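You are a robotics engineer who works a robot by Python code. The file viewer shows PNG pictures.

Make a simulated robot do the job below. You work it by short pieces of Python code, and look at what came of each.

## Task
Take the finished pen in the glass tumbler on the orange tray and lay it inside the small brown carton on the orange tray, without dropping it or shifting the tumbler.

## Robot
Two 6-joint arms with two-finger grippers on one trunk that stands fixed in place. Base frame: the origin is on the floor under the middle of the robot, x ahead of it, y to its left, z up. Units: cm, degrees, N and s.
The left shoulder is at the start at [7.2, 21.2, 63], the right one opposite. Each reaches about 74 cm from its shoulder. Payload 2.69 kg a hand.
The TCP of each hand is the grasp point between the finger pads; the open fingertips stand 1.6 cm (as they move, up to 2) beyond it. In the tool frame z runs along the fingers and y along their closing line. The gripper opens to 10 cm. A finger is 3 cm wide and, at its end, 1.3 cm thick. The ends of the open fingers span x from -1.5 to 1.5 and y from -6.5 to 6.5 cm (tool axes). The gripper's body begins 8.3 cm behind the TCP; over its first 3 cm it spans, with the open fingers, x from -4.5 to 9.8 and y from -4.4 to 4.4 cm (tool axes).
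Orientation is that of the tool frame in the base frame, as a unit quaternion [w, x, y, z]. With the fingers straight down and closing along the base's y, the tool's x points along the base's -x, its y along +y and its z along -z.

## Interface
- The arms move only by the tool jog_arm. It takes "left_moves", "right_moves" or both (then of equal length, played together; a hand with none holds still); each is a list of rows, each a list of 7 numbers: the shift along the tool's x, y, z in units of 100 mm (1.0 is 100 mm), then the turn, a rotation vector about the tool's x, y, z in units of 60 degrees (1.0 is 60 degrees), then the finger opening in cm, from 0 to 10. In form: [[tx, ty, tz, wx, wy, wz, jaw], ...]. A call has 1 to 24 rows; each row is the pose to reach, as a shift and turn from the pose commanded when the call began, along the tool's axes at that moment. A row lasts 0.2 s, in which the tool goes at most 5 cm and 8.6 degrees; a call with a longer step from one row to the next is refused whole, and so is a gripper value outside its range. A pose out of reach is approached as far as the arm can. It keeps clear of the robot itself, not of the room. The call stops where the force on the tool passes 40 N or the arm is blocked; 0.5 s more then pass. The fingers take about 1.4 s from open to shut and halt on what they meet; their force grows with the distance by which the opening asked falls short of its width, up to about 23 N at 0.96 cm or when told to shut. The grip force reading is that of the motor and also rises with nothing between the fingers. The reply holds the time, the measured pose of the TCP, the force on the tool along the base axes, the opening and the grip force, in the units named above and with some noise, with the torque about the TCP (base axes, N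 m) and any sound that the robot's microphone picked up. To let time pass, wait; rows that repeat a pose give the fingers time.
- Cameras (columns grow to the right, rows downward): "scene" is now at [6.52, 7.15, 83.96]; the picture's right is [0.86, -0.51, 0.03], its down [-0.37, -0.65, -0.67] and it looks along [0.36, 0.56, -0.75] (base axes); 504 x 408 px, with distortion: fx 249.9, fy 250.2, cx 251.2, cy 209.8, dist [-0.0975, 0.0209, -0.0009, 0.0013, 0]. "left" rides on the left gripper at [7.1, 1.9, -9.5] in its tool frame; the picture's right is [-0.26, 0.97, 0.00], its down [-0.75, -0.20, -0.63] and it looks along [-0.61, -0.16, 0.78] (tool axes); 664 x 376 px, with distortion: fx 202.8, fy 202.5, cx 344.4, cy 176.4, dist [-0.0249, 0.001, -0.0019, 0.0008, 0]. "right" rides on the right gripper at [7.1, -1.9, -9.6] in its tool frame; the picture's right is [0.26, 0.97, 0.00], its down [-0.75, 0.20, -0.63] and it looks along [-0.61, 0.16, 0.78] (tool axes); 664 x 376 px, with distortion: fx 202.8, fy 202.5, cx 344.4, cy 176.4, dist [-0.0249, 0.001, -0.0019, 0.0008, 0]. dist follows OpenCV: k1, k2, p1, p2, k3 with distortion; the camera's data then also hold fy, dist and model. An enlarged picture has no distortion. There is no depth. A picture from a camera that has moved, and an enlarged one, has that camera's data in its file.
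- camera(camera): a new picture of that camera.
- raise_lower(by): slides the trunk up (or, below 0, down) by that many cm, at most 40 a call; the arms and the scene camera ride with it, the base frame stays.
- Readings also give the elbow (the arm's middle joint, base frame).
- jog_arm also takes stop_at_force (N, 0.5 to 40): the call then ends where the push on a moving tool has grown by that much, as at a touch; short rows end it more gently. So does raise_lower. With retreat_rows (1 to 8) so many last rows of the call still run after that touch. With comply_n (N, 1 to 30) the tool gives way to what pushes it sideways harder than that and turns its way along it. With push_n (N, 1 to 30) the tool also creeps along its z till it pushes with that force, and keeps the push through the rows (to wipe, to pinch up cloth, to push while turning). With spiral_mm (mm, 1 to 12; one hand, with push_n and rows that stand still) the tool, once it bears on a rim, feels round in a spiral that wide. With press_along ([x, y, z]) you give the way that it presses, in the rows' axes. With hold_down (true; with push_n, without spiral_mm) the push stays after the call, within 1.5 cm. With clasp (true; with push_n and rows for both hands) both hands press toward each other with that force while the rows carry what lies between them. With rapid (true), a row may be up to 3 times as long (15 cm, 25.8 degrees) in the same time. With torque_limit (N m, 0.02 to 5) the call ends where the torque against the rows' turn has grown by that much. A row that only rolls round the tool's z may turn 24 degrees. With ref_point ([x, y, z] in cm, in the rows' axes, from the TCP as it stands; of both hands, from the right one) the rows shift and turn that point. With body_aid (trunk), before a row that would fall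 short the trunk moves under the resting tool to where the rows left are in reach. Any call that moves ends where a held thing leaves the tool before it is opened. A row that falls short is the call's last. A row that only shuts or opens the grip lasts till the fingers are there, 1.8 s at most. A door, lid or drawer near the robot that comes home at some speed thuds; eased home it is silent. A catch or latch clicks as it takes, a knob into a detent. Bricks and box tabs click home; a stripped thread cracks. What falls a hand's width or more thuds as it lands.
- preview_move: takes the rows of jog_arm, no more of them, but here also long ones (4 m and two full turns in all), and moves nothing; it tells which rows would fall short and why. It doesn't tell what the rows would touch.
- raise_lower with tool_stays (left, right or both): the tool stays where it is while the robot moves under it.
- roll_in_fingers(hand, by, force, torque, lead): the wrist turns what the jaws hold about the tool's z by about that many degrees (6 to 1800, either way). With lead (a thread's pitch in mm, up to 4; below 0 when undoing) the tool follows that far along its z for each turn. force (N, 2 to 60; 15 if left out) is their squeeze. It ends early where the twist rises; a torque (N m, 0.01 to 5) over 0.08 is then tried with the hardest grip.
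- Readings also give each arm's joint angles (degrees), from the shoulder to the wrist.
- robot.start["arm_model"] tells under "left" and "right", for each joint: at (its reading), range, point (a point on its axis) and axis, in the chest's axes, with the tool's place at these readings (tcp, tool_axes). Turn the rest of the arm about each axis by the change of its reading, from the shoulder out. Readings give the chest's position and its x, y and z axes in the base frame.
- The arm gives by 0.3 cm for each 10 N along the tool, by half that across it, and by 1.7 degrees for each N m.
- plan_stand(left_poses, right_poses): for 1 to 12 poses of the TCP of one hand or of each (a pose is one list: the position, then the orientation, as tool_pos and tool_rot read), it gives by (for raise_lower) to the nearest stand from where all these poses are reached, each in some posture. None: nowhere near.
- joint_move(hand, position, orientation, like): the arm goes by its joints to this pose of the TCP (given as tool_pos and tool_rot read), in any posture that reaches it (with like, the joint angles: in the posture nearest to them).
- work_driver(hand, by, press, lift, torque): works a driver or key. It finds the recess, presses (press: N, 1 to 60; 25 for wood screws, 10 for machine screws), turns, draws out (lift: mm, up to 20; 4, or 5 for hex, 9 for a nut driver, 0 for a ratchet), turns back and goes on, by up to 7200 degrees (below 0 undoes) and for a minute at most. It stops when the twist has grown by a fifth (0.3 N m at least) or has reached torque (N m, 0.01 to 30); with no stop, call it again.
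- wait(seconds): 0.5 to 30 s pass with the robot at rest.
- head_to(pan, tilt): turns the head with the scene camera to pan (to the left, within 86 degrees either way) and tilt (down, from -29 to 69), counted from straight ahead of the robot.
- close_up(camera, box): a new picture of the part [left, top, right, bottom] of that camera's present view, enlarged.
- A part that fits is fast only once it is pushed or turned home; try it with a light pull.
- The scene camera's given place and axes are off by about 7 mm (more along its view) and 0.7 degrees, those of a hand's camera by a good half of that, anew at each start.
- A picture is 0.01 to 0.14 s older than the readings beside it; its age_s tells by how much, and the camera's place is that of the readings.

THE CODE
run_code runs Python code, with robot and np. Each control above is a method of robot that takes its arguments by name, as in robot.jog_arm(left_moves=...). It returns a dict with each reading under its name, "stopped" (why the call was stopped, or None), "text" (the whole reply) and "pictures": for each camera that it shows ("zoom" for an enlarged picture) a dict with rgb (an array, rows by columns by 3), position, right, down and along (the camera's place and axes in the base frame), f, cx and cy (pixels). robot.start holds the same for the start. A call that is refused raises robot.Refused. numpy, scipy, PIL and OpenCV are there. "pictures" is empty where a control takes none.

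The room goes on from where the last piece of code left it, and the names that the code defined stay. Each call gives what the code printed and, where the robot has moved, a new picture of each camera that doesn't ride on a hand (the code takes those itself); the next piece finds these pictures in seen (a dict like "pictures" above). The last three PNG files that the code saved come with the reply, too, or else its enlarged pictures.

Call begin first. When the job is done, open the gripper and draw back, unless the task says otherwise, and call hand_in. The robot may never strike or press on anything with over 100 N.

Request:
begin()

```text
The code runs in /workdir/runs/start0.
t: 0.0
left_tool_pos: [23.35, 69.06, 54.2]
left_tool_rot: [0.005, 0.001, 1.0, 0.006]
left_ft_force: [0.5, 0.1, -0.2]
left_ft_torque: [-0.04, -0.02, 0.01]
left_gripper_width: 10.0
left_grasp_force: 0.2
left_joint angles: [9.6, 98.8, 0.0, 55.7, 90.9, -103.3, -32.4]
left_elbow: [10.66, 49.71, 67.58]
right_tool_pos: [51.41, 3.41, 59.87]
right_tool_rot: [0.002, 0.0, 1.0, 0.0]
right_ft_force: [-0.4, 0.2, -0.5]
right_ft_torque: [0.0, 0.02, 0.04]
right_gripper_width: 10.0
right_grasp_force: 0.1
right_joint angles: [106.4, 1.5, 0.0, 8.8, -157.1, 110.1, -156.2]
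right_elbow: [34.6, -10.2, 73.09]
trunk travel left (down, up): [-18.8, 75.2]
chest position: [-2.02, 0.0, 63.49]
chest axes: [[0.9995, -0.0002, 0.0328], [0.0002, 1.0, -0.0003], [-0.0328, 0.0003, 0.9995]]
head pan, tilt: [59.2, 49.2]
at 0 s; pictures: scene
```

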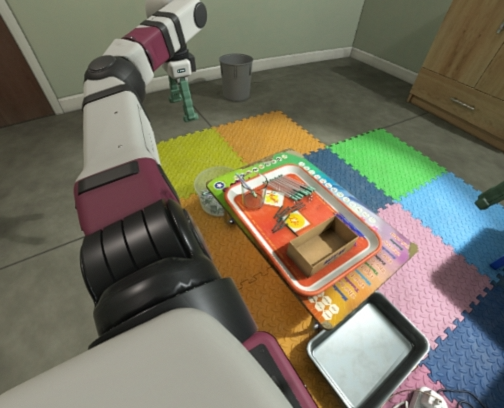

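```python
import json
from PIL import Image
print(robot.start.keys())
print(robot.start['arm_model'])
def save(p,name,scale=1):
    im=Image.fromarray(p['rgb'])
    if scale!=1: im=im.resize((int(im.width*scale),int(im.height*scale)),Image.LANCZOS)
    im.save(name)
def info(p): return {k:(np.round(v,4).tolist() if not isinstance(v,str) else v) for k,v in p.items() if k!='rgb'}
r=robot.close_up(camera='scene',box=[200,140,400,310]); z1=r['pictures']['zoom']; save(z1,'z1.png'); print(info(z1))
r=robot.close_up(camera='scene',box=[225,160,325,240]); z2=r['pictures']['zoom']; save(z2,'z2.png'); print(info(z2))
r=robot.camera(camera='left'); l0=r['pictures']['left']; save(l0,'l0.png',1.5); print(info(l0))
```

```text
dict_keys(['stopped', 'text', 't', 'left_tool_pos', 'left_tool_rot', 'left_ft_force', 'left_ft_torque', 'left_gripper_width', 'left_grasp_force', 'left_joint angles', 'left_elbow', 'right_tool_pos', 'right_tool_rot', 'right_ft_force', 'right_ft_torque', 'right_gripper_width', 'right_grasp_force', 'right_joint angles', 'right_elbow', 'trunk travel left (down, up)', 'chest position', 'chest axes', 'head pan, tilt', 'pictures', 'arm_model'])
{'left': {'at': [9.56, 98.84, 0.0, 55.7, 90.93, -103.34, -32.41], 'range': [[-66.0, 170.0], [-23.0, 147.0], [0.0, 0.0], [2.0, 144.0], [-164.0, 164.0], [-115.0, 115.0], [-172.0, 172.0]], 'point': [[9.05, 14.78, -0.76], [9.36, 21.2, -0.75], [9.61, 29.72, 0.59], [12.93, 49.47, 4.06], [17.75, 55.68, 5.66], [28.08, 68.74, 8.96], [27.78, 68.82, 3.47]], 'axis': [[-0.0097, -0.9553, -0.2956], [0.9908, -0.0491, 0.1262], [0.0, 0.0, 0.0], [0.1322, 0.1499, -0.9798], [-0.835, -0.5159, -0.1916], [0.532, -0.8458, -0.0411], [0.0556, -0.0136, 0.9984]], 'slides': [False, False, False, False, False, False, False], 'tcp': [26.95, 69.02, -11.51], 'tool_axes':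 [[-0.9984, 0.003, 0.0556], [0.0037, 0.9999, 0.0134], [-0.0556, 0.0136, -0.9984]]}, 'right': {'at': [106.44, 1.49, 0.0, 8.84, -157.14, 110.12, -156.21], 'range': [[-66.0, 170.0], [-23.0, 147.0], [0.0, 0.0], [2.0, 144.0], [-164.0, 164.0], [-115.0, 115.0], [-172.0, 172.0]], 'point': [[9.05, -14.82, -0.77], [10.94, -20.52, 1.49], [18.96, -17.6, 2.79], [36.96, -9.99, 8.36], [44.66, -7.77, 8.09], [56.44, 3.5, 12.88], [56.1, 3.5, 7.39]], 'axis': [[0.0097, -0.9554, 0.2951], [0.2529, -0.2832, -0.9251], [0.0, 0.0, 0.0], [0.2712, -0.8971, 0.3487], [0.8788, 0.3786, 0.2905], [-0.4024, 0.9151, 0.0249], [-0.0616, 0.0001, -0.9981]], 'slides': [False, False, False, False, False, False, False], 'tcp': [55.17, 3.5, -7.58], 'tool_axes': [[-0.9981, 0.0002, 0.0616], [0.0002, 1.0, 0.0001], [-0.0616, 0.0001, -0.9981]]}}
{'position': [6.52, 7.15, 83.96], 'right': [0.8583, -0.5124, 0.0283], 'down': [-0.3665, -0.6506, -0.6652], 'along': [0.3593, 0.5605, -0.7462], 'f': 574.3, 'cx': 132.8, 'cy': 166.3, 'age_s': 0.105}
{'position': [6.52, 7.15, 83.96], 'right': [0.8583, -0.5124, 0.0283], 'down': [-0.3665, -0.6506, -0.6652], 'along': [0.3593, 0.5605, -0.7462], 'f': 1248.3, 'cx': 131.5, 'cy': 253.4, 'age_s': 0.105}
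{'position': [16.28, 70.89, 63.73], 'right': [0.2611, 0.9652, 0.0158], 'down': [0.7431, -0.2114, 0.6349], 'along': [0.6162, -0.1541, -0.7724], 'f': 202.8, 'cx': 344.4, 'cy': 176.4, 'fy': 202.5, 'dist': [-0.0249, 0.001, -0.0019, 0.0008, 0.0], 'model': 'radial', 'age_s': 0.096}
at 0 s; pictures: z1.png, z2.png, l0.png
```

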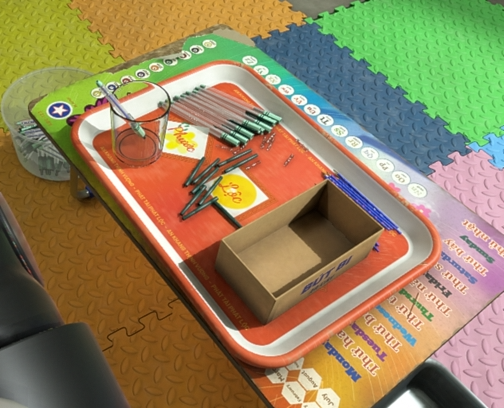

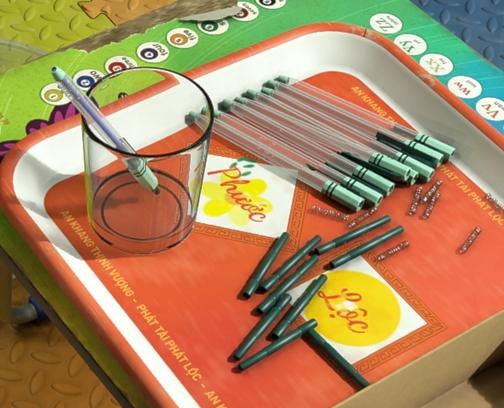

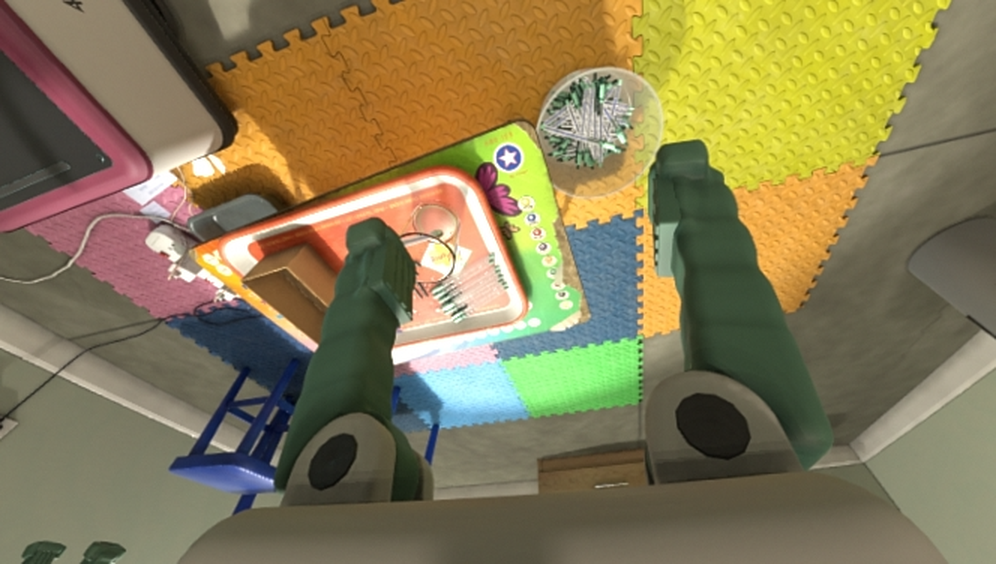

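```python
import cv2
from scipy.spatial.transform import Rotation as R
def ray(p,u,v):
    if 'dist' in p:
        K=np.array([[p['f'],0,p['cx']],[0,p.get('fy',p['f']),p['cy']],[0,0,1.]])
        x,y=cv2.undistortPoints(np.array([[[u,v]]],float),K,np.array(p['dist'],float))[0,0]
    else:
        x=(u-p['cx'])/p['f']; y=(v-p['cy'])/p['f']
    d=x*np.array(p['right'])+y*np.array(p['down'])+np.array(p['along'])
    return np.array(p['position'],float),d/np.linalg.norm(d)
def proj(p,P):
    d=np.array(P,float)-np.array(p['position'])
    c=np.array([d@np.array(p['right']),d@np.array(p['down']),d@np.array(p['along'])])
    if 'dist' in p:
        K=np.array([[p['f'],0,p['cx']],[0,p.get('fy',p['f']),p['cy']],[0,0,1.]])
        return cv2.projectPoints(c[None],np.zeros(3),np.zeros(3),K,np.array(p['dist'],float))[0][0,0]
    return np.array([p['f']*c[0]/c[2]+p['cx'],p['f']*c[1]/c[2]+p['cy']])
def tri(*obs):
    A=np.zeros((3,3));b=np.zeros(3);rs=[]
    for p,u,v in obs:
        o,d=ray(p,u,v);M=np.eye(3)-np.outer(d,d);A+=M;b+=M@o;rs.append((o,M))
    P=np.linalg.solve(A,b)
    return np.round(P,2),[round(float(np.linalg.norm(M@(P-o))),2) for o,M in rs]
def onz(p,u,v,z):
    o,d=ray(p,u,v);return np.round(o+d*(z-o[2])/d[2],2)
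def zoom(cam,box,name,scale=1):
    p=robot.close_up(camera=cam,box=box)['pictures']['zoom'];save(p,name,scale);return p
lz=zoom('left',[250,110,350,210],'a.png',2); print(info(lz),lz['rgb'].shape)
z3=zoom('scene',[230,165,280,215],'b.png',2); print(info(z3),z3['rgb'].shape)
z4=zoom('scene',[275,205,375,285],'c.png',2); print(info(z4),z4['rgb'].shape)
```

```text
{'position': [16.28, 70.89, 63.73], 'right': [0.2611, 0.9652, 0.0158], 'down': [0.7431, -0.2114, 0.6349], 'along': [0.6162, -0.1541, -0.7724], 'f': 756.9, 'cx': 499.2, 'cy': 249.7, 'age_s': 0.096} (377, 664, 3)
{'position': [6.52, 7.15, 83.96], 'right': [0.8583, -0.5124, 0.0283], 'down': [-0.3665, -0.6506, -0.6652], 'along': [0.3593, 0.5605, -0.7462], 'f': 2037.5, 'cx': 220.9, 'cy': 365.9, 'age_s': 0.105} (408, 504, 3)
{'position': [6.52, 7.15, 83.96], 'right': [0.8583, -0.5124, 0.0283], 'down': [-0.3665, -0.6506, -0.6652], 'along': [0.3593, 0.5605, -0.7462], 'f': 1212.6, 'cx': -115.7, 'cy': 27.4, 'age_s': 0.105} (408, 504, 3)
at 0 s; pictures: a.png, b.png, c.png
```

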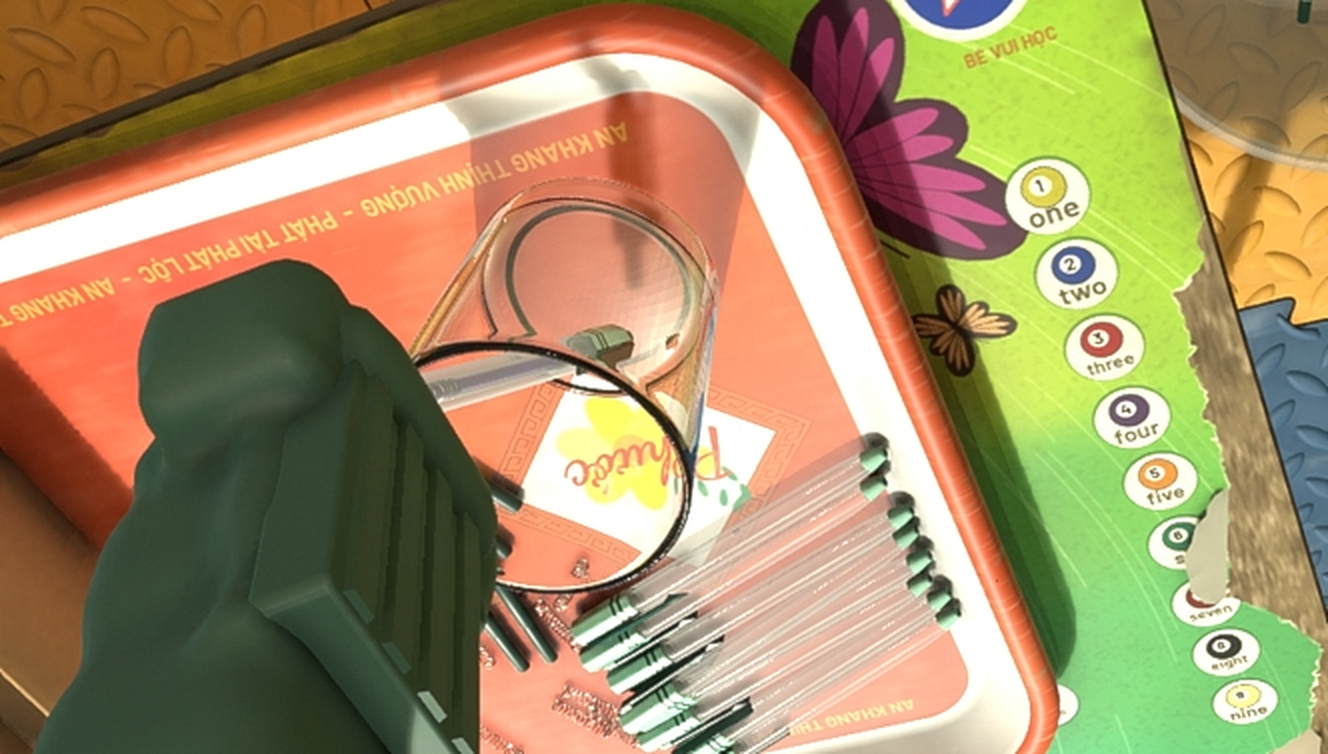

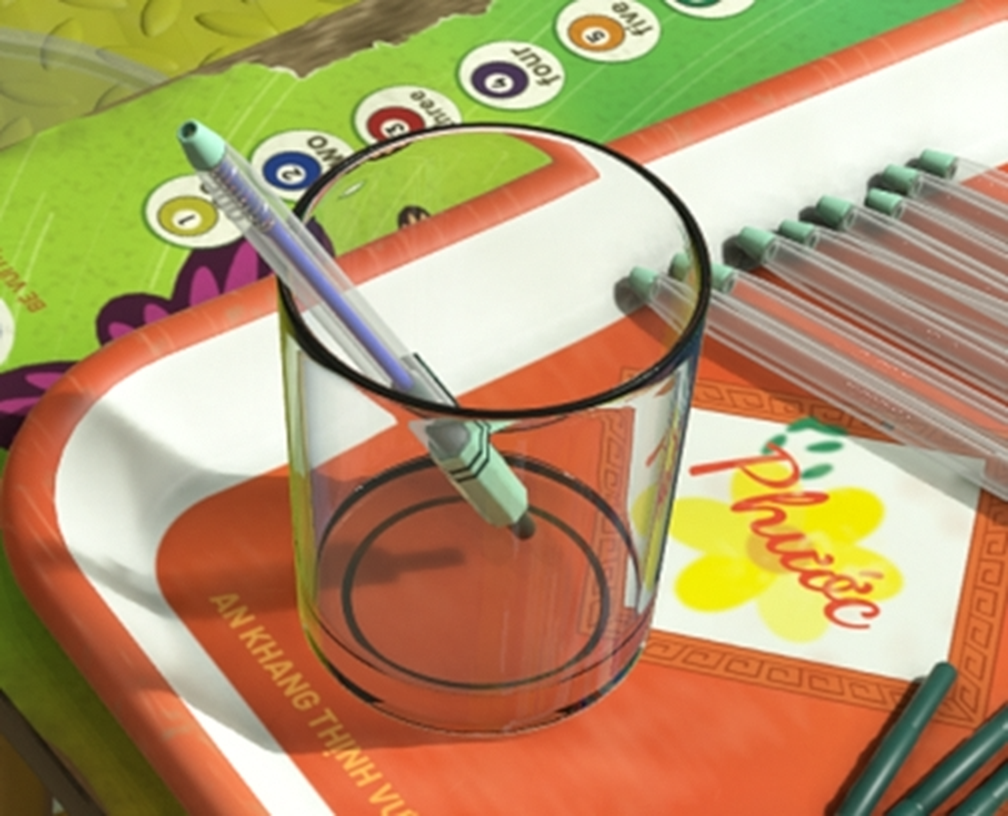

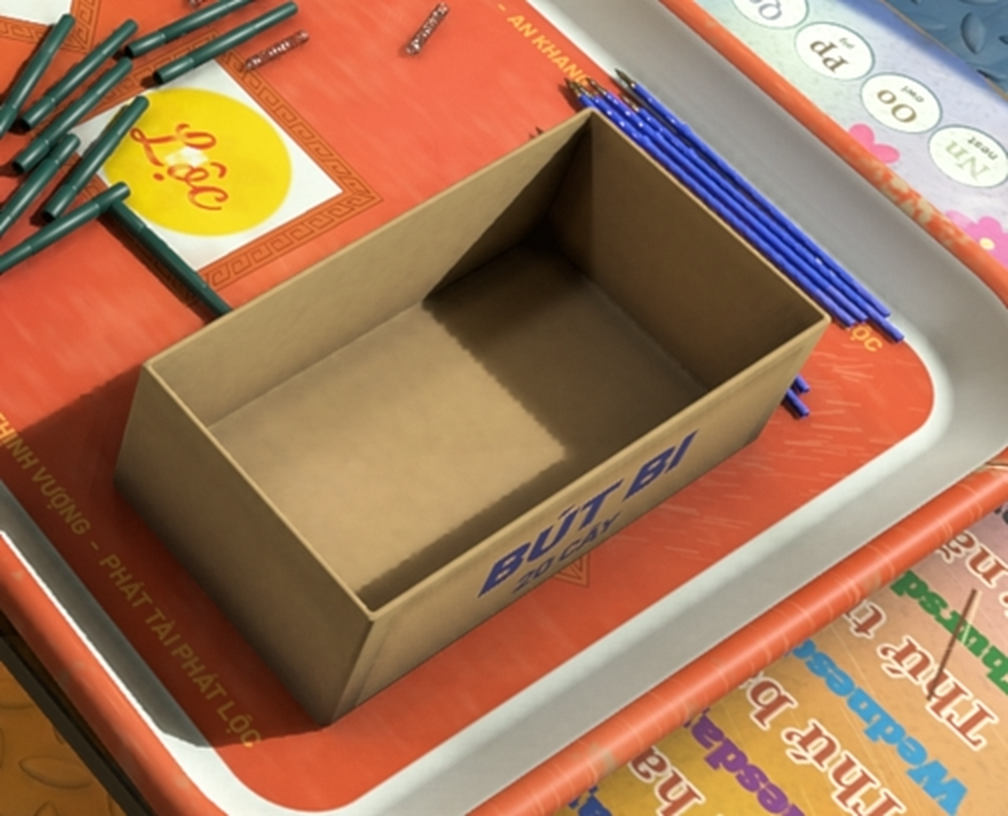

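```python
def h(p,u,v,s=2): return (p,(u+.5)/s-.5,(v+.5)/s-.5)
print('1',tri(h(lz,1042,187),h(z3,180,216)))
print('2',tri(h(lz,1070,265),h(z3,292,172)))
print('4',tri(h(lz,1127,412),h(z3,499,79)))
print('5',tri(h(lz,1157,473),h(z3,595,34)))
print('tip0',tri(h(lz,876,440),h(z3,638,280)))
print('rimc',tri(h(lz,536,468),h(z3,495,268)))
print('botc',tri(h(lz,597,292),h(z3,478,592)))
print('pen bottom',tri(h(lz,630,345),h(z3,526,528)))
```

```text
1 (array([37.22, 67.28, 24.67]), [0.54, 0.54])
2 (array([40.09, 67.45, 24.53]), [0.6, 0.6])
4 (array([45.86, 67.97, 24.5 ]), [0.55, 0.55])
5 (array([48.74, 68.41, 24.35]), [0.56, 0.56])
tip0 (array([44.35, 60.01, 25.23]), [0.66, 0.66])
rimc (array([36.71, 53.88, 33.78]), [0.58, 0.58])
botc (array([36.66, 53.83, 25.35]), [0.55, 0.55])
pen bottom (array([38.14, 54.33, 26.05]), [0.45, 0.45])
at 0 s; pictures: none, as the robot has not moved
```

```python
def hz(p,u,v,z,s=2): return onz(*h(p,u,v,s),z)
for n,(u,v) in dict(b_nearR=(328,724),b_nearL=(114,482),b_farR=(757,440)).items(): print(n,hz(z4,u,v,24.9))
for z in (31,31.5,32,32.5):
    print(z,[hz(z4,u,v,z).tolist() for u,v in [(372,615),(145,364),(590,108),(830,319)]])
for z in (36,37,38,39): print(z,hz(z3,188,128,z))
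S={'r':robot.start}
def qR(q): return R.from_quat([q[1],q[2],q[3],q[0]])
def Rq(r):
    q=r.as_quat(); return [float(q[3]),float(q[0]),float(q[1]),float(q[2])]
def pose(hand='left'):
    r=S['r']; return np.array(r[hand+'_tool_pos'],float),qR(r[hand+'_tool_rot'])
def rows_to(P,Q,jaw,step=3.0,ang=6.0,hand='left',nmin=1,start=None):
    p,q=start if start else pose(hand)
    d=q.inv().apply(np.array(P,float)-p); w=(q.inv()*Q).as_rotvec(degrees=True)
    n=max(nmin,int(np.ceil(max(np.linalg.norm(d)/step,np.linalg.norm(w)/ang))))
    return [[*(d*k/n/10).tolist(),*(w*k/n/60).tolist(),jaw] for k in range(1,n+1)]
def show(r):
    print({k:r[k] for k in ['t','stopped','left_tool_pos','left_tool_rot','left_ft_force','left_gripper_width','left_grasp_force','left_joint angles','left_elbow'] if k in r})
    for l in r['text'].split('\n'):
        if not any(l.startswith(x) for x in ('t:','left_','right_','trunk','chest','head')): print('  >',l)
def move(P,Q,jaw,step=3.0,ang=6.0,quiet=False,**kw):
    while True:
        rows=rows_to(P,Q,jaw,step,ang)
        last=len(rows)<=24
        r=robot.jog_arm(left_moves=rows[:24],**kw); S['r']=r
        if last or r['stopped']: break
    if not quiet or r['stopped']: show(r)
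    return r
def frame(z,x):
    z=np.array(z,float);z/=np.linalg.norm(z);x=np.array(x,float);x-=z*(x@z);x/=np.linalg.norm(x)
    return R.from_matrix(np.c_[x,np.cross(z,x),z])
Qd=frame([0,0,-1],[-1,0,0])
for P in ([30,52,52],[38,40,50],[38,30,48]):
    print(robot.preview_move(left_moves=rows_to(P,Qd,10,10,30))['text'])
```

```text
b_nearR [35.7  23.98 24.9 ]
b_nearL [35.18 32.8  24.9 ]
b_farR [52.27 24.62 24.9 ]
31 [[35.48, 23.94, 31.0], [35.08, 32.67, 31.0], [51.78, 33.45, 31.0], [52.17, 24.6, 31.0]]
31.5 [[35.2, 23.78, 31.5], [34.81, 32.43, 31.5], [51.35, 33.2, 31.5], [51.74, 24.43, 31.5]]
32 [[34.93, 23.62, 32.0], [34.54, 32.19, 32.0], [50.92, 32.95, 32.0], [51.31, 24.27, 32.0]]
32.5 [[34.66, 23.46, 32.5], [34.27, 31.95, 32.5], [50.5, 32.7, 32.5], [50.88, 24.1, 32.5]]
36 [33.12 58.04 36.  ]
37 [32.56 56.98 37.  ]
38 [32.01 55.92 38.  ]
39 [31.45 54.85 39.  ]
left hand would fall short: row 1, 2 (row 1: the arm can't take that pose from this posture; short by 7.7 cm and 0.0 degrees; the last pose is in reach with the trunk moved by 10.0 cm; with body_aid the robot looks for a place from which the rows are in reach)
left hand would fall short: row 1, 2, 3, 4 (row 1: the arm can't take that pose from this posture; short by 6.5 cm and 0.0 degrees; another posture of the arm reaches the last pose; with body_aid the robot looks for a place from which the rows are in reach)
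left hand would fall short: row 1, 2, 3, 4, 5 (row 1: the arm can't take that pose from this posture; short by 6.9 cm and 0.0 degrees; the last pose is in reach with the trunk moved by 20.0 cm; with body_aid the robot looks for a place from which the rows are in reach)
at 0 s; pictures: scene
```

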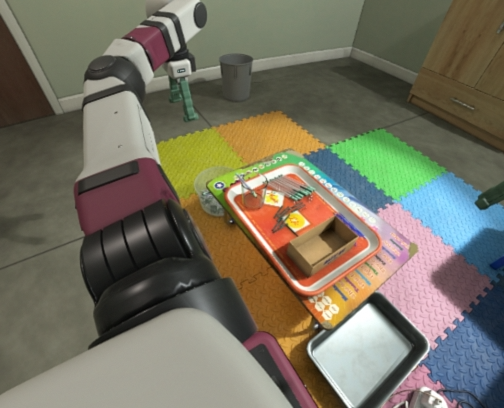

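```python
from scipy.optimize import least_squares
AM=robot.start['arm_model']['left']
at=np.array(AM['at']);rng=np.array(AM['range']);pts=np.array(AM['point']);axs=np.array(AM['axis'])
def fk(q,chest=None,dz=0,full=False):
    r=chest or S['r']
    C=np.array(r['chest axes']).T; c=np.array(r['chest position'])+[0,0,dz]
    Rm=np.eye(3);t=np.zeros(3);J=[]
    for i in range(7):
        J.append(c+C@(Rm@pts[i]+t))
        if i==2: continue
        a=axs[i]/np.linalg.norm(axs[i])
        Ri=R.from_rotvec(a*np.radians(q[i]-at[i])).as_matrix()
        t=t+Rm@(pts[i]-Ri@pts[i]);Rm=Rm@Ri
    P=c+C@(Rm@np.array(AM['tcp'])+t); Q=R.from_matrix(C@Rm@np.array(AM['tool_axes']).T)
    return (P,Q,np.array(J)) if full else (P,Q)
P,Q=fk(at);print(P,Rq(Q))
idx=[0,1,3,4,5,6]
def ik(P,Q,q0,dz=0):
    def f(x):
        q=np.zeros(7);q[idx]=x;p,r=fk(q,dz=dz)
        return np.r_[p-P,(r*Q.inv()).as_rotvec()*20]
    x0=np.clip(np.array(q0,float)[idx],rng[idx,0]+.1,rng[idx,1]-.1)
    s=least_squares(f,x0,bounds=(rng[idx,0],rng[idx,1]),max_nfev=60)
    q=np.zeros(7);q[idx]=s.x
    return q,np.linalg.norm(s.fun)
def ikall(P,Q,dz=0,n=12):
    rs=np.random.RandomState(0);out=[]
    for k in range(n):
        q0=at if k==0 else rng[:,0]+rs.rand(7)*(rng[:,1]-rng[:,0])
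        q,e=ik(np.array(P,float),Q,q0,dz)
        if e<.1 and not any(np.abs(q-o).max()<2 for o in out): out.append(q)
    return out
def margin(q): return np.min(np.minimum(q-rng[:,0],rng[:,1]-q)[idx])
def plane(p,a,b):
    o,d1=ray(*h(p,*a));o,d2=ray(*h(p,*b));n=np.cross(d1,d2);return o,n/np.linalg.norm(n)
o1,n1=plane(lz,(430,391),(540,368));o2,n2=plane(z3,(188,130),(400,378))
a=np.cross(n1,n2);a/=np.linalg.norm(a);a*=np.sign(a[2]);print('axis',a)
o,d=ray(*h(z3,188,130));T=o+d*((o1-o)@n1)/(d@n1);print('tip',T)
o,d=ray(*h(z3,526,530));B=o+d*((o1-o)@n1)/(d@n1);print('bot',B,np.linalg.norm(T-B))
for dz in (0,10,20):
  for P in ([41,28.7,26.5],[38,28.7,26.5],[50,28.9,26.5]):
    for xx in ([-1,0,0],[1,0,0]):
        print(dz,P,xx,[np.round(q).tolist() for q in ikall(P,frame([0,0,-1],xx),dz,6)])
```

```text
[25.307857 69.011157 52.849009] [-0.011411971499433562, 0.0016688900227038413, 0.9999114970556916, 0.006631724393705122]
axis [-0.44028909  0.44636338  0.77904124]
tip [41.08028907 73.27665289 21.57740485]
bot [46.37933622 65.88865364 12.07476184] 13.151526825073267
0 [41, 28.7, 26.5] [-1, 0, 0] [[18.0, 32.0, 0.0, 94.0, -146.0, 110.0, -172.0]]
0 [41, 28.7, 26.5] [1, 0, 0] [[18.0, 32.0, 0.0, 94.0, -146.0, 110.0, 8.0]]
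0 [38, 28.7, 26.5] [-1, 0, 0] [[13.0, 34.0, 0.0, 101.0, -144.0, 111.0, -169.0]]
0 [38, 28.7, 26.5] [1, 0, 0] [[13.0, 34.0, 0.0, 101.0, -144.0, 111.0, 11.0]]
0 [50, 28.9, 26.5] [-1, 0, 0] [[34.0, 13.0, 0.0, 78.0, 14.0, -110.0, 8.0]]
0 [50, 28.9, 26.5] [1, 0, 0] [[35.0, 29.0, 0.0, 67.0, -153.0, 102.0, -1.0]]
10 [41, 28.7, 26.5] [-1, 0, 0] [[14.0, 7.0, 0.0, 86.0, 7.0, -99.0, 4.0]]
10 [41, 28.7, 26.5] [1, 0, 0] [[14.0, 25.0, 0.0, 77.0, -155.0, 92.0, -1.0]]
10 [38, 28.7, 26.5] [-1, 0, 0] [[8.0, 6.0, 0.0, 93.0, 6.0, -101.0, 3.0]]
10 [38, 28.7, 26.5] [1, 0, 0] [[9.0, 26.0, 0.0, 85.0, -154.0, 94.0, 1.0]]
10 [50, 28.9, 26.5] [-1, 0, 0] [[34.0, 10.0, 0.0, 54.0, 11.0, -87.0, 4.0]]
10 [50, 28.9, 26.5] [1, 0, 0] [[35.0, 23.0, 0.0, 44.0, -158.0, 81.0, -8.0]]
20 [41, 28.7, 26.5] [-1, 0, 0] [[19.0, 6.0, 0.0, 55.0, 7.0, -72.0, 2.0]]
20 [41, 28.7, 26.5] [1, 0, 0] [[19.0, 19.0, 0.0, 46.0, -159.0, 67.0, -9.0]]
20 [38, 28.7, 26.5] [-1, 0, 0] [[12.0, 5.0, 0.0, 65.0, 5.0, -76.0, 1.0]]
20 [38, 28.7, 26.5] [1, 0, 0] [[12.0, 20.0, 0.0, 57.0, -159.0, 71.0, -8.0]]
20 [50, 28.9, 26.5] [-1, 0, 0] []
20 [50, 28.9, 26.5] [1, 0, 0] []
at 0 s; pictures: none, as the robot has not moved
```

```python
from PIL import ImageDraw
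def mark(p,Ps,name,scale=2):
    im=Image.fromarray(p['rgb']).resize((int(p['rgb'].shape[1]*scale),int(p['rgb'].shape[0]*scale)),Image.LANCZOS);d=ImageDraw.Draw(im)
    for P,c in Ps:
        u,v=(proj(p,P)+.5)*scale-.5;d.ellipse([u-3,v-3,u+3,v+3],outline=c,width=2)
    im.save(name)
zg=zoom('scene',[140,50,230,130],'a.png',2)
p,q=pose();p2,q2=fk(at)
mark(zg,[(p+q.apply([0,s*5.6,1.6]),'red') for s in(-1,1)]+[(p2+q2.apply([0,s*5.6,1.6]),'blue') for s in(-1,1)],'a.png')
# pen contact with the rim
print(hz(z3,292,270,33.8),hz(z3,310,265,33.8))
print([hz(z3,u,v,33.8).tolist() for u,v in [(279,265),(710,275),(490,124),(490,412)]])
print([hz(lz,u,v,33.8).tolist() for u,v in [(690,490),(480,346),(560,590),(415,365)]])
```

```text
[34.09 55.92 33.8 ] [34.44 55.88 33.8 ]
[[33.95, 56.16, 33.8], [40.74, 52.08, 33.8], [39.42, 57.7, 33.8], [35.31, 50.95, 33.8]]
[[37.7, 57.47, 33.8], [32.31, 54.42, 33.8], [39.96, 52.81, 33.8], [32.38, 52.7, 33.8]]
at 0 s; pictures: a.png
```

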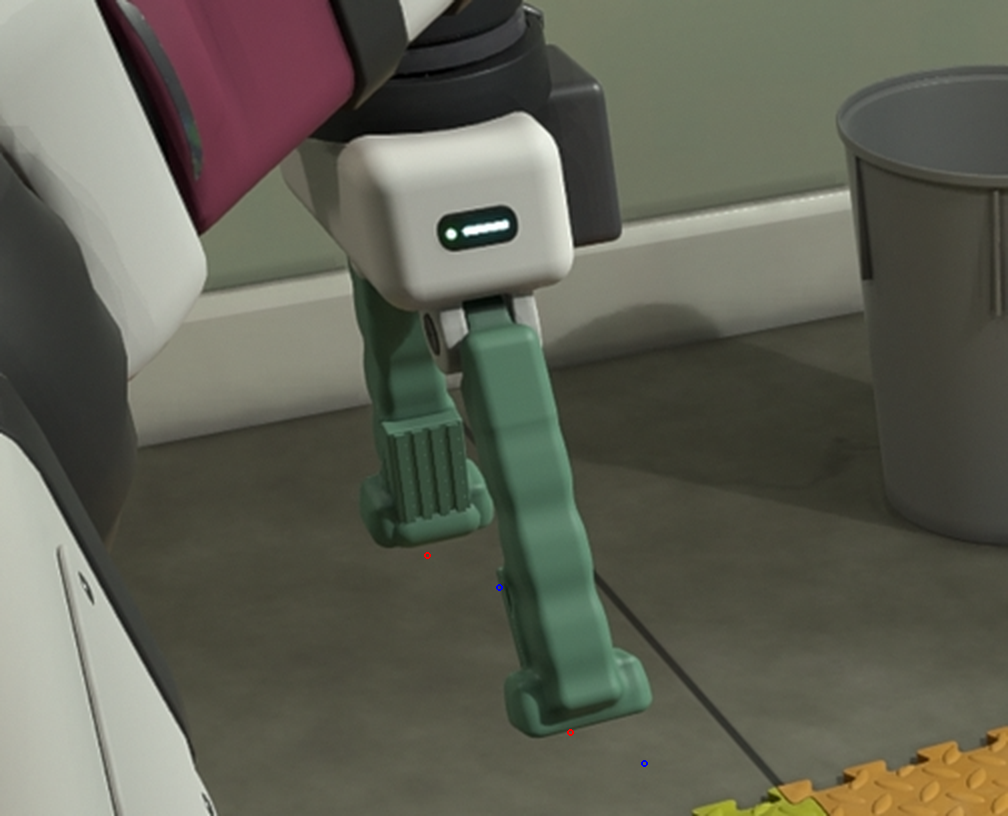

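```python
_fk=fk
def fk(q,chest=None,dz=0,full=False):
    P,Q,J=_fk(q,chest,dz,True)
    C=np.array((chest or S['r'])['chest axes']).T
    off=np.array([0.0,0,0.5])
    P=C@P+off;Q=R.from_matrix(C)*Q
    return (P,Q,J) if full else (P,Q)
print(fk(at)[0],Rq(fk(at)[1]))
r=robot.raise_lower(by=14);S['r']=r;print(r['text'])
P,Q=fk(r['left_joint angles']);print(P,Rq(Q))
P,Q=_fk(r['left_joint angles']);print(P,Rq(Q))
z5=zoom('scene',[230,180,290,240],'b.png',2)
for P in ([30,60,55],[34,52,53],[36,42,50],[38,30,46]):
    print(P,robot.preview_move(left_moves=rows_to(P,Qd,10,10,30))['text'])
```

```text
[23.57555781 69.02195013 54.13197886] [0.004990607101667136, 0.0016615820619570263, 0.9999649798527647, 0.006509381988186576]
t: 2.2
left_tool_pos: [23.63, 69.1, 67.93]
left_tool_rot: [0.005, 0.001, 1.0, 0.006]
left_ft_force: [0.5, -0.8, 0.5]
left_ft_torque: [0.02, -0.02, 0.0]
left_gripper_width: 10.0
left_grasp_force: 0.0
left_joint angles: [13.8, 96.6, 0.0, 54.7, 86.7, -105.5, -32.8]
left_elbow: [11.41, 49.52, 81.23]
right_tool_pos: [51.31, 3.34, 73.8]
right_tool_rot: [0.004, 0.001, 1.0, -0.002]
right_ft_force: [-0.3, 0.9, -0.2]
right_ft_torque: [0.01, 0.0, 0.0]
right_gripper_width: 10.0
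right_grasp_force: 0.1
right_joint angles: [107.5, 1.7, 0.0, 6.0, -157.3, 108.4, -157.1]
right_elbow: [34.53, -9.97, 87.52]
trunk travel left (down, up): [-32.8, 61.2]
chest position: [-2.52, -0.01, 77.41]
chest axes: [[0.9995, 0.0, 0.0327], [0.0, 1.0, -0.0004], [-0.0327, 0.0004, 0.9995]]
head pan, tilt: [59.2, 49.2]
[23.03624084 69.05341153 67.86828849] [0.0051965320603391115, 0.0019355469063658986, 0.9999680878483693, 0.005750912761911608]
[25.22681435 69.02676982 66.60428451] [-0.01115564475362987, 0.0020303639621590845, 0.9999181971887102, 0.005918457838954963]
[30, 60, 55] left hand would fall short: row 1, 2 (row 1: the arm can't take that pose from this posture; short by 3.8 cm and 0.0 degrees; another posture of the arm reaches the last pose; with body_aid the robot looks for a place from which the rows are in reach)
[34, 52, 53] left hand would fall short: row 1, 2, 3 (row 1: the arm can't take that pose from this posture; short by 5.7 cm and 0.0 degrees; another posture of the arm reaches the last pose; with body_aid the robot looks for a place from which the rows are in reach)
[36, 42, 50] left hand would fall short: row 1, 2, 3, 4 (row 1: the arm can't take that pose from this posture; short by 7.0 cm and 0.0 degrees; another posture of the arm reaches the last pose; with body_aid the robot looks for a place from which the rows are in reach)
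[38, 30, 46] left hand would fall short: row 1, 2, 3, 4, 5 (row 1: the arm can't take that pose from this posture; short by 7.8 cm and 0.0 degrees; the last pose is in reach with the trunk moved by 5.0 cm; with body_aid the robot looks for a place from which the rows are in reach)
at 2 s; pictures: scene, b.png
```

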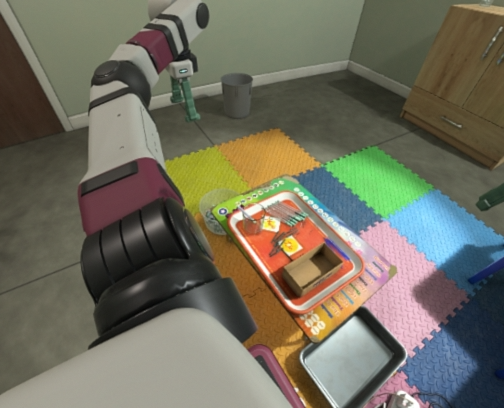

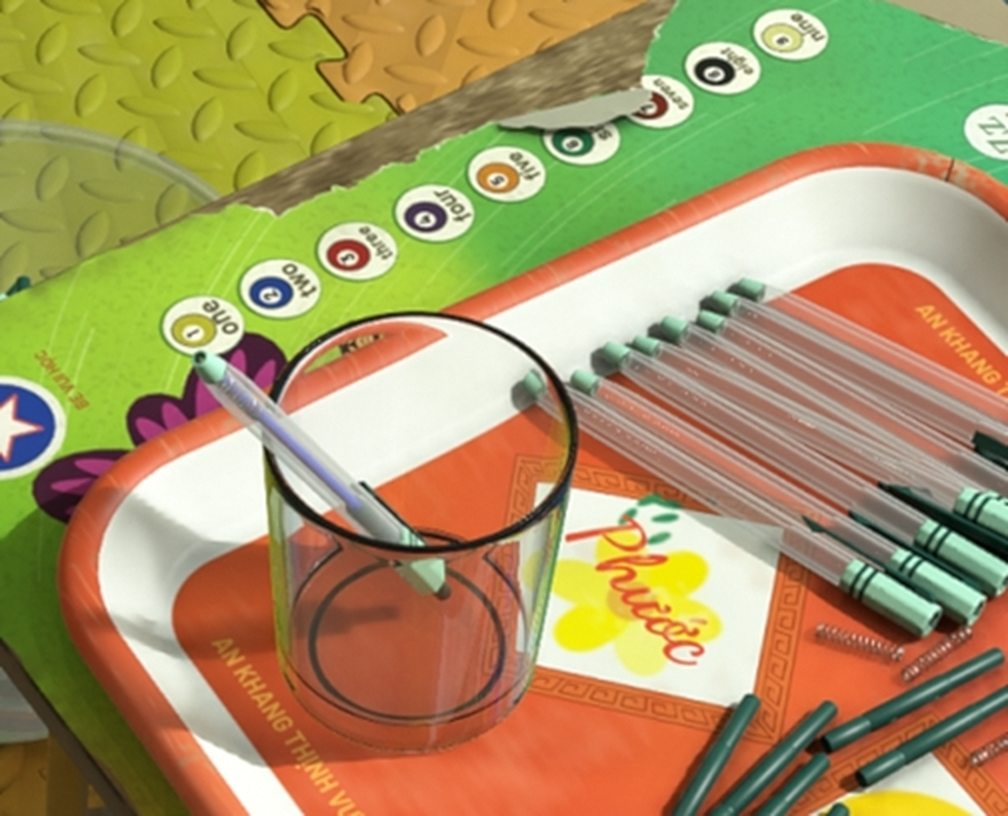

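```python
print('tip',tri(h(z3,188,130),h(z5,202,358)))
print('bot',tri(h(z3,527,530),h(z5,444,592)))
print('1',tri(h(z3,180,216),h(z5,192,331)))
print('5',tri(h(z3,595,34),h(z5,498,179)))
print('clip end',tri(h(z3,414,355),h(z5,364,484)))
l1=robot.camera(camera='left')['pictures']['left'];save(l1,'a.png',1.5)
u,v=proj(l1,[36,54,33]);print(u,v)
lz1=zoom('left',[int(u-50),int(v-30),int(u+50),int(v+30)],'b.png',2)
```

```text
tip (array([31.53, 54.99, 38.83]), [0.01, 0.01])
bot (array([38.83, 54.8 , 25.66]), [0.04, 0.04])
1 (array([37.92, 67.63, 24.56]), [0.04, 0.04])
5 (array([49.31, 68.66, 24.49]), [0.01, 0.01])
clip end (array([36.31, 55.17, 31.29]), [0.0, 0.0])
295.6631552900684 135.4487354125914
at 2 s; pictures: a.png, b.png
```

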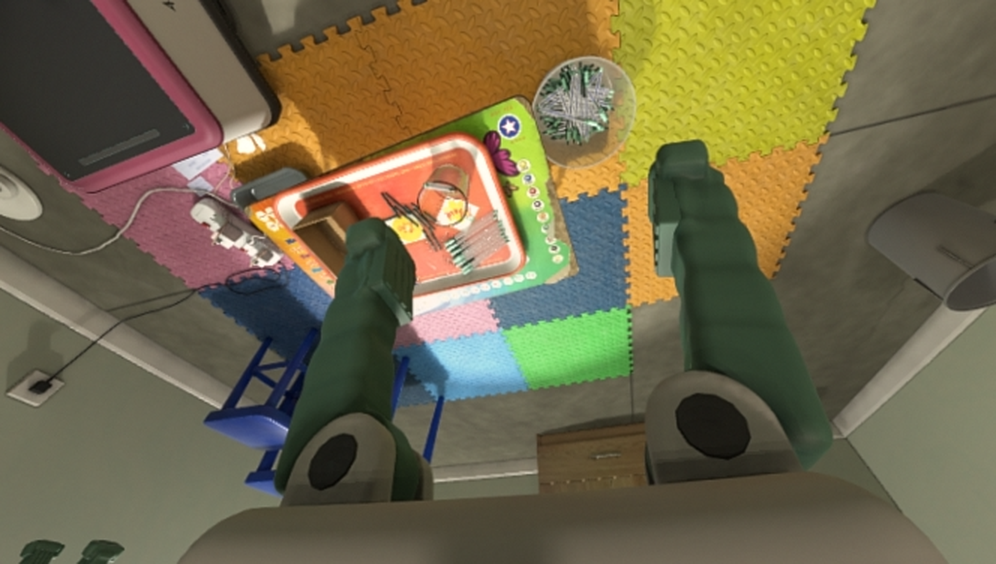

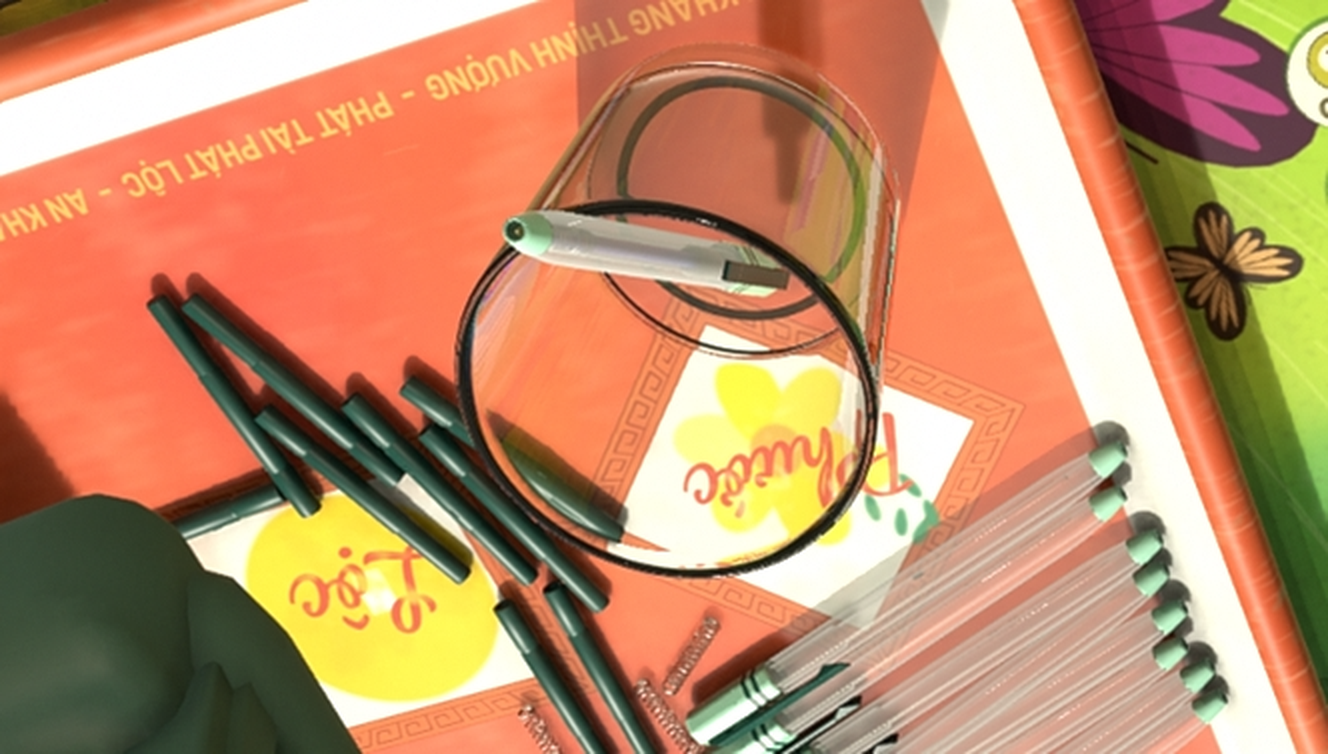

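```python
print('tip',tri(h(z3,188,130),h(z5,202,358),h(lz1,514,232)))
print('clip end',tri(h(z3,414,355),h(z5,364,484),h(lz1,724,271)))
a=np.array([-0.485,0.013,0.874]);a/=np.linalg.norm(a)
T=np.array([31.3,54.6,38.8]);G=T-3*a
n1=np.array([-0.874,0,-0.485]);n1-=a*(n1@a);n1/=np.linalg.norm(n1);n2=np.cross(n1,a);n2*=np.sign(n2[1])
def Qg(phi): return frame(np.cos(np.radians(phi))*n1+np.sin(np.radians(phi))*n2,a)
for dz in (-14,0,8):
    for phi in (0,20,35,50,65):
        print(dz,phi,[np.round(q).astype(int).tolist() for q in ikall(G,Qg(phi),dz,10)])
```

```text
tip (array([30.97, 54.7 , 39.02]), [0.4, 0.45, 0.84])
clip end (array([35.76, 55.04, 31.3 ]), [0.48, 0.5, 0.97])
-14 0 []
-14 20 []
-14 35 []
-14 50 [[26, 26, 0, 54, -42, -115, -52]]
-14 65 [[17, 23, 0, 66, -53, -106, -55]]
0 0 []
0 20 []
0 35 []
0 50 []
0 65 [[30, 24, 0, 32, 129, 92, 140], [39, 24, 0, 11, 128, 84, 149]]
8 0 []
8 20 []
8 35 []
8 50 []
8 65 []
at 2 s; pictures: none, as the robot has not moved
```

```python
def Qg(phi,delta=0,a_=None):
    aa=a if a_ is None else a_
    m1=np.array([0,0,-1.]);m1-=aa*(m1@aa);m1/=np.linalg.norm(m1);m2=np.cross(m1,aa);m2*=np.sign(m2[1])
    n=np.cos(np.radians(phi))*m1+np.sin(np.radians(phi))*m2
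    return frame(n*np.cos(np.radians(delta))-aa*np.sin(np.radians(delta)),aa)
for dz in (-24,-18,-12,-6):
  for delta in (8,):
    for phi in (40,50,60,70,80,90):
        Q=Qg(phi,delta);q,e=ik(G,Q,[26,26,0,54,-42,-105,-52],dz)
        q2,e2=ik(G-7*Q.apply([0,0,1]),Q,q,dz)
        J=fk(q,dz=dz,full=True)[2]
        print(dz,delta,phi,np.round(q).astype(int),round(e,2),'| pre',np.round(q2).astype(int),round(e2,2),'wrist',np.round(G-20.5*Q.apply([0,0,1]),1),'elb',np.round(J[3],1))
for dz in (-14,-10,-5,0):
    for P in ([39,28.5,27],[39,28.5,38],[39,28.5,45]):
        q,e=ik(np.array(P,float),Qd,[14,7,0,86,7,-99,4],dz);print(dz,P,np.round(q).astype(int),round(e,2))
```

```text
-24 8 40 [  50   35    0   27  -32 -115  -54] 5.74 | pre [  70   30    0    2  -33 -115  -46] 5.31 wrist [44.6 41.2 46.2] elb [30.8 33.9 41.4]
-24 8 50 [  25   32    0   73  -44 -115  -67] 4.65 | pre [  30   24    0   76  -56 -115  -73] 6.29 wrist [42.4 38.7 45. ] elb [21.4 35.3 32.2]
-24 8 60 [  19   31    0   86  -46 -115  -73] 2.16 | pre [  24   21    0   88  -61 -115  -80] 3.55 wrist [39.8 36.8 43.6] elb [18.8 35.3 30.7]
-24 8 70 [  15   31    0   95  -47 -113  -77] 0.0 | pre [  20   20    0   97  -62 -115  -85] 0.56 wrist [36.9 35.4 42. ] elb [16.8 35.5 29.9]
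-24 8 80 [   8   30    0  101  -51 -105  -78] 0.0 | pre [  13   17    0  105  -66 -107  -88] 0.0 wrist [33.9 34.5 40.4] elb [13.6 35.3 28.7]
-24 8 90 [  1  30   0 105 -53 -95 -77] 0.0 | pre [  4  15   0 112 -68 -95 -87] 0.0 wrist [30.8 34.3 38.7] elb [10.1 35.4 28. ]
-18 8 40 [  36   31    0   45  -31 -115  -52] 3.51 | pre [  56   27    0   18  -32 -115  -45] 4.2 wrist [44.6 41.2 46.2] elb [26.3 33.9 41.3]
-18 8 50 [  23   29    0   69  -39 -115  -60] 2.1 | pre [  28   22    0   68  -51 -115  -63] 4.23 wrist [42.4 38.7 45. ] elb [20.8 34.  37. ]
-18 8 60 [  17   28    0   80  -44 -114  -65] 0.0 | pre [  22   19    0   81  -57 -115  -70] 1.62 wrist [39.8 36.8 43.6] elb [18.2 33.9 35.6]
-18 8 70 [  11   26    0   86  -49 -106  -67] 0.0 | pre [  16   16    0   90  -61 -111  -74] 0.0 wrist [36.9 35.4 42. ] elb [15.3 33.4 34.2]
-18 8 80 [  5  25   0  91 -54 -97 -68] 0.0 | pre [   8   13    0   97  -67 -100  -75] 0.0 wrist [33.9 34.5 40.4] elb [12.1 33.1 33.2]
-18 8 90 [ -1  24   0  95 -58 -87 -66] 0.0 | pre [ -1  11   0 102 -71 -88 -74] 0.0 wrist [30.8 34.3 38.7] elb [ 8.7 33.1 32.7]
-12 8 40 [  29   28    0   51  -29 -115  -47] 0.45 | pre [  43   23    0   34  -32 -115  -44] 1.97 wrist [44.6 41.2 46.2] elb [23.7 33.1 44.5]
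-12 8 50 [  22   26    0   62  -36 -112  -52] 0.0 | pre [  29   20    0   60  -45 -115  -54] 1.54 wrist [42.4 38.7 45. ] elb [20.6 32.7 42.2]
-12 8 60 [  16   24    0   69  -44 -106  -55] 0.0 | pre [  21   16    0   72  -53 -113  -60] 0.0 wrist [39.8 36.8 43.6] elb [17.7 32.1 40.5]
-12 8 70 [ 10  22   0  75 -51 -99 -57] 0.0 | pre [  13   13    0   80  -61 -105  -62] 0.0 wrist [36.9 35.4 42. ] elb [14.7 31.6 39.2]
-12 8 80 [  4  21   0  79 -57 -90 -56] 0.0 | pre [  5  11   0  86 -68 -95 -62] 0.0 wrist [33.9 34.5 40.4] elb [11.6 31.3 38.3]
-12 8 90 [ -2  21   0  82 -63 -80 -54] 0.0 | pre [ -3   9   0  89 -74 -84 -60] 0.0 wrist [30.8 34.3 38.7] elb [ 8.5 31.3 37.9]
-6 8 40 [  32   25    0   34  -28 -103  -38] 0.0 | pre [  39   21    0   33  -30 -110  -39] 0.0 wrist [44.6 41.2 46.2] elb [25.  31.3 50.6]
-6 8 50 [  24   22    0   46  -36 -102  -42] 0.0 | pre [  29   17    0   49  -41 -110  -44] 0.0 wrist [42.4 38.7 45. ] elb [21.6 31.  48. ]
-6 8 60 [ 18  20   0  54 -45 -97 -44] 0.0 | pre [  21   14    0   59  -51 -106  -48] 0.0 wrist [39.8 36.8 43.6] elb [18.5 30.5 46.1]
-6 8 70 [ 12  19   0  59 -53 -91 -45] 0.0 | pre [ 13  11   0  66 -60 -98 -50] 0.0 wrist [36.9 35.4 42. ] elb [15.4 30.1 44.8]
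-6 8 80 [  6  18   0  63 -61 -83 -44] 0.0 | pre [  5   9   0  71 -69 -90 -49] 0.0 wrist [33.9 34.5 40.4] elb [12.4 29.9 44. ]
-6 8 90 [  1  18   0  65 -69 -75 -40] 0.0 | pre [ -2   8   0  74 -77 -80 -46] 0.0 wrist [30.8 34.3 38.7] elb [ 9.6 30.1 43.6]
-14 [39, 28.5, 27] [  15    9    0  103   10 -115    7] 1.96
-14 [39, 28.5, 38] [  14   44    0  127   66 -115   40] 5.78
-14 [39, 28.5, 45] [  23   57    0  133   84 -115   55] 5.31
-10 [39, 28.5, 27] [  15    8    0   96    9 -112    6] 0.0
-10 [39, 28.5, 38] [  12   32    0  120   48 -115   27] 5.58
-10 [39, 28.5, 45] [  17   50    0  130   74 -115   47] 5.66
-5 [39, 28.5, 27] [  14    6    0   85    7 -101    4] 0.0
-5 [39, 28.5, 38] [  15   10    0  106   12 -115    8] 3.22
-5 [39, 28.5, 45] [  13   38    0  124   58 -115   34] 5.81
0 [39, 28.5, 27] [ 15   6   0  72   6 -88   3] 0.0
0 [39, 28.5, 38] [  16    8    0   97   10 -114    6] 0.0
0 [39, 28.5, 45] [  14   15    0  109   20 -115   11] 4.45
at 2 s; pictures: none, as the robot has not moved
```

```python
Q0=Qg(55,8);zt=Q0.apply([0,0,1]);print(zt,Q0.as_matrix().round(2))
for dz in (-6,-4,-2):
    for b in (0,4,8,10):
        q,e=ik(G-b*zt,Q0,[26,26,0,54,-42,-105,-52],dz);print(dz,b,np.round(q),round(e,2))
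r=robot.raise_lower(by=8);S['r']=r
Pp=G-8*zt+[0,0,13]
qp,e=ik(Pp,Q0,[26,26,0,54,-42,-105,-52]);print(Pp,qp,e)
qs=np.array(r['left_joint angles'])
for s in np.linspace(0,1,9):
    P,Q,J=fk(qs+(qp-qs)*s,full=True);print(np.round(P),np.round(J[3]),np.round(J[5]))
```

```text
[-0.40717136  0.82238533 -0.39735859] [[-0.55  0.73 -0.41]
 [ 0.13  0.55  0.82]
 [ 0.83  0.4  -0.4 ]]
-6 0 [  21.   21.    0.   50.  -41. -100.  -43.] 0.0
-6 4 [  23.   18.    0.   53.  -44. -105.  -45.] 0.0
-6 8 [  26.   15.    0.   55.  -47. -109.  -46.] 0.0
-6 10 [  27.   13.    0.   55.  -48. -111.  -47.] 0.0
-4 0 [ 22.  20.   0.  43. -41. -96. -39.] 0.0
-4 4 [  24.   17.    0.   47.  -43. -102.  -41.] 0.0
-4 8 [  26.   14.    0.   49.  -46. -106.  -42.] 0.0
-4 10 [  28.   12.    0.   49.  -47. -108.  -43.] 0.0
-2 0 [ 25.  19.   0.  34. -41. -91. -34.] 0.0
-2 4 [ 26.  16.   0.  39. -43. -98. -36.] 0.0
-2 8 [  28.   13.    0.   42.  -45. -103.  -38.] 0.0
-2 10 [  29.   12.    0.   43.  -47. -105.  -38.] 0.0
[36.01290221 47.9819031  52.35591119] [  27.8416681    14.08388877    0.           48.39858594  -46.10657628
 -106.69992401  -42.98944857] 2.7615110035404185e-14
[23. 69. 76.] [11. 50. 89.] [26. 69. 95.]
[22. 70. 70.] [12. 49. 84.] [28. 69. 89.]
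[22. 70. 64.] [14. 49. 80.] [30. 67. 83.]
[23. 69. 60.] [16. 47. 75.] [33. 64. 77.]
[24. 67. 56.] [18. 44. 71.] [36. 60. 71.]
[26. 64. 54.] [20. 40. 68.] [39. 55. 67.]
[29. 59. 52.] [21. 36. 65.] [42. 48. 63.]
[32. 54. 52.] [22. 32. 63.] [45. 40. 60.]
[36. 48. 52.] [23. 27. 62.] [46. 31. 59.]
at 4 s; pictures: scene
```

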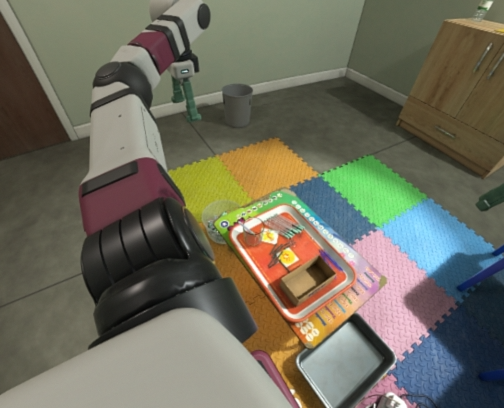

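```python
r=robot.joint_move(hand='left',position=Pp.tolist(),orientation=Rq(Q0),like=qp.tolist());S['r']=r;show(r)
l2=robot.camera(camera='left')['pictures']['left'];save(l2,'a.png',1.5)
u,v=proj(l2,[35,54,33]);print(u,v)
lz2=zoom('left',[int(u-80),max(0,int(v-60)),int(u+80),int(v+60)],'b.png',2)
```

```text
{'t': 7.8, 'stopped': None, 'left_tool_pos': [36.02, 47.98, 52.44], 'left_tool_rot': [-0.388, 0.272, 0.791, 0.386], 'left_ft_force': [0.3, 0.5, -0.8], 'left_gripper_width': 10.0, 'left_grasp_force': 0.1, 'left_joint angles': [25.9, 14.1, 0.0, 51.9, -46.3, -107.5, -44.0], 'left_elbow': [22.9, 26.91, 61.43]}
336.9251640804174 198.0192733360846
at 8 s; pictures: scene, a.png, b.png
```

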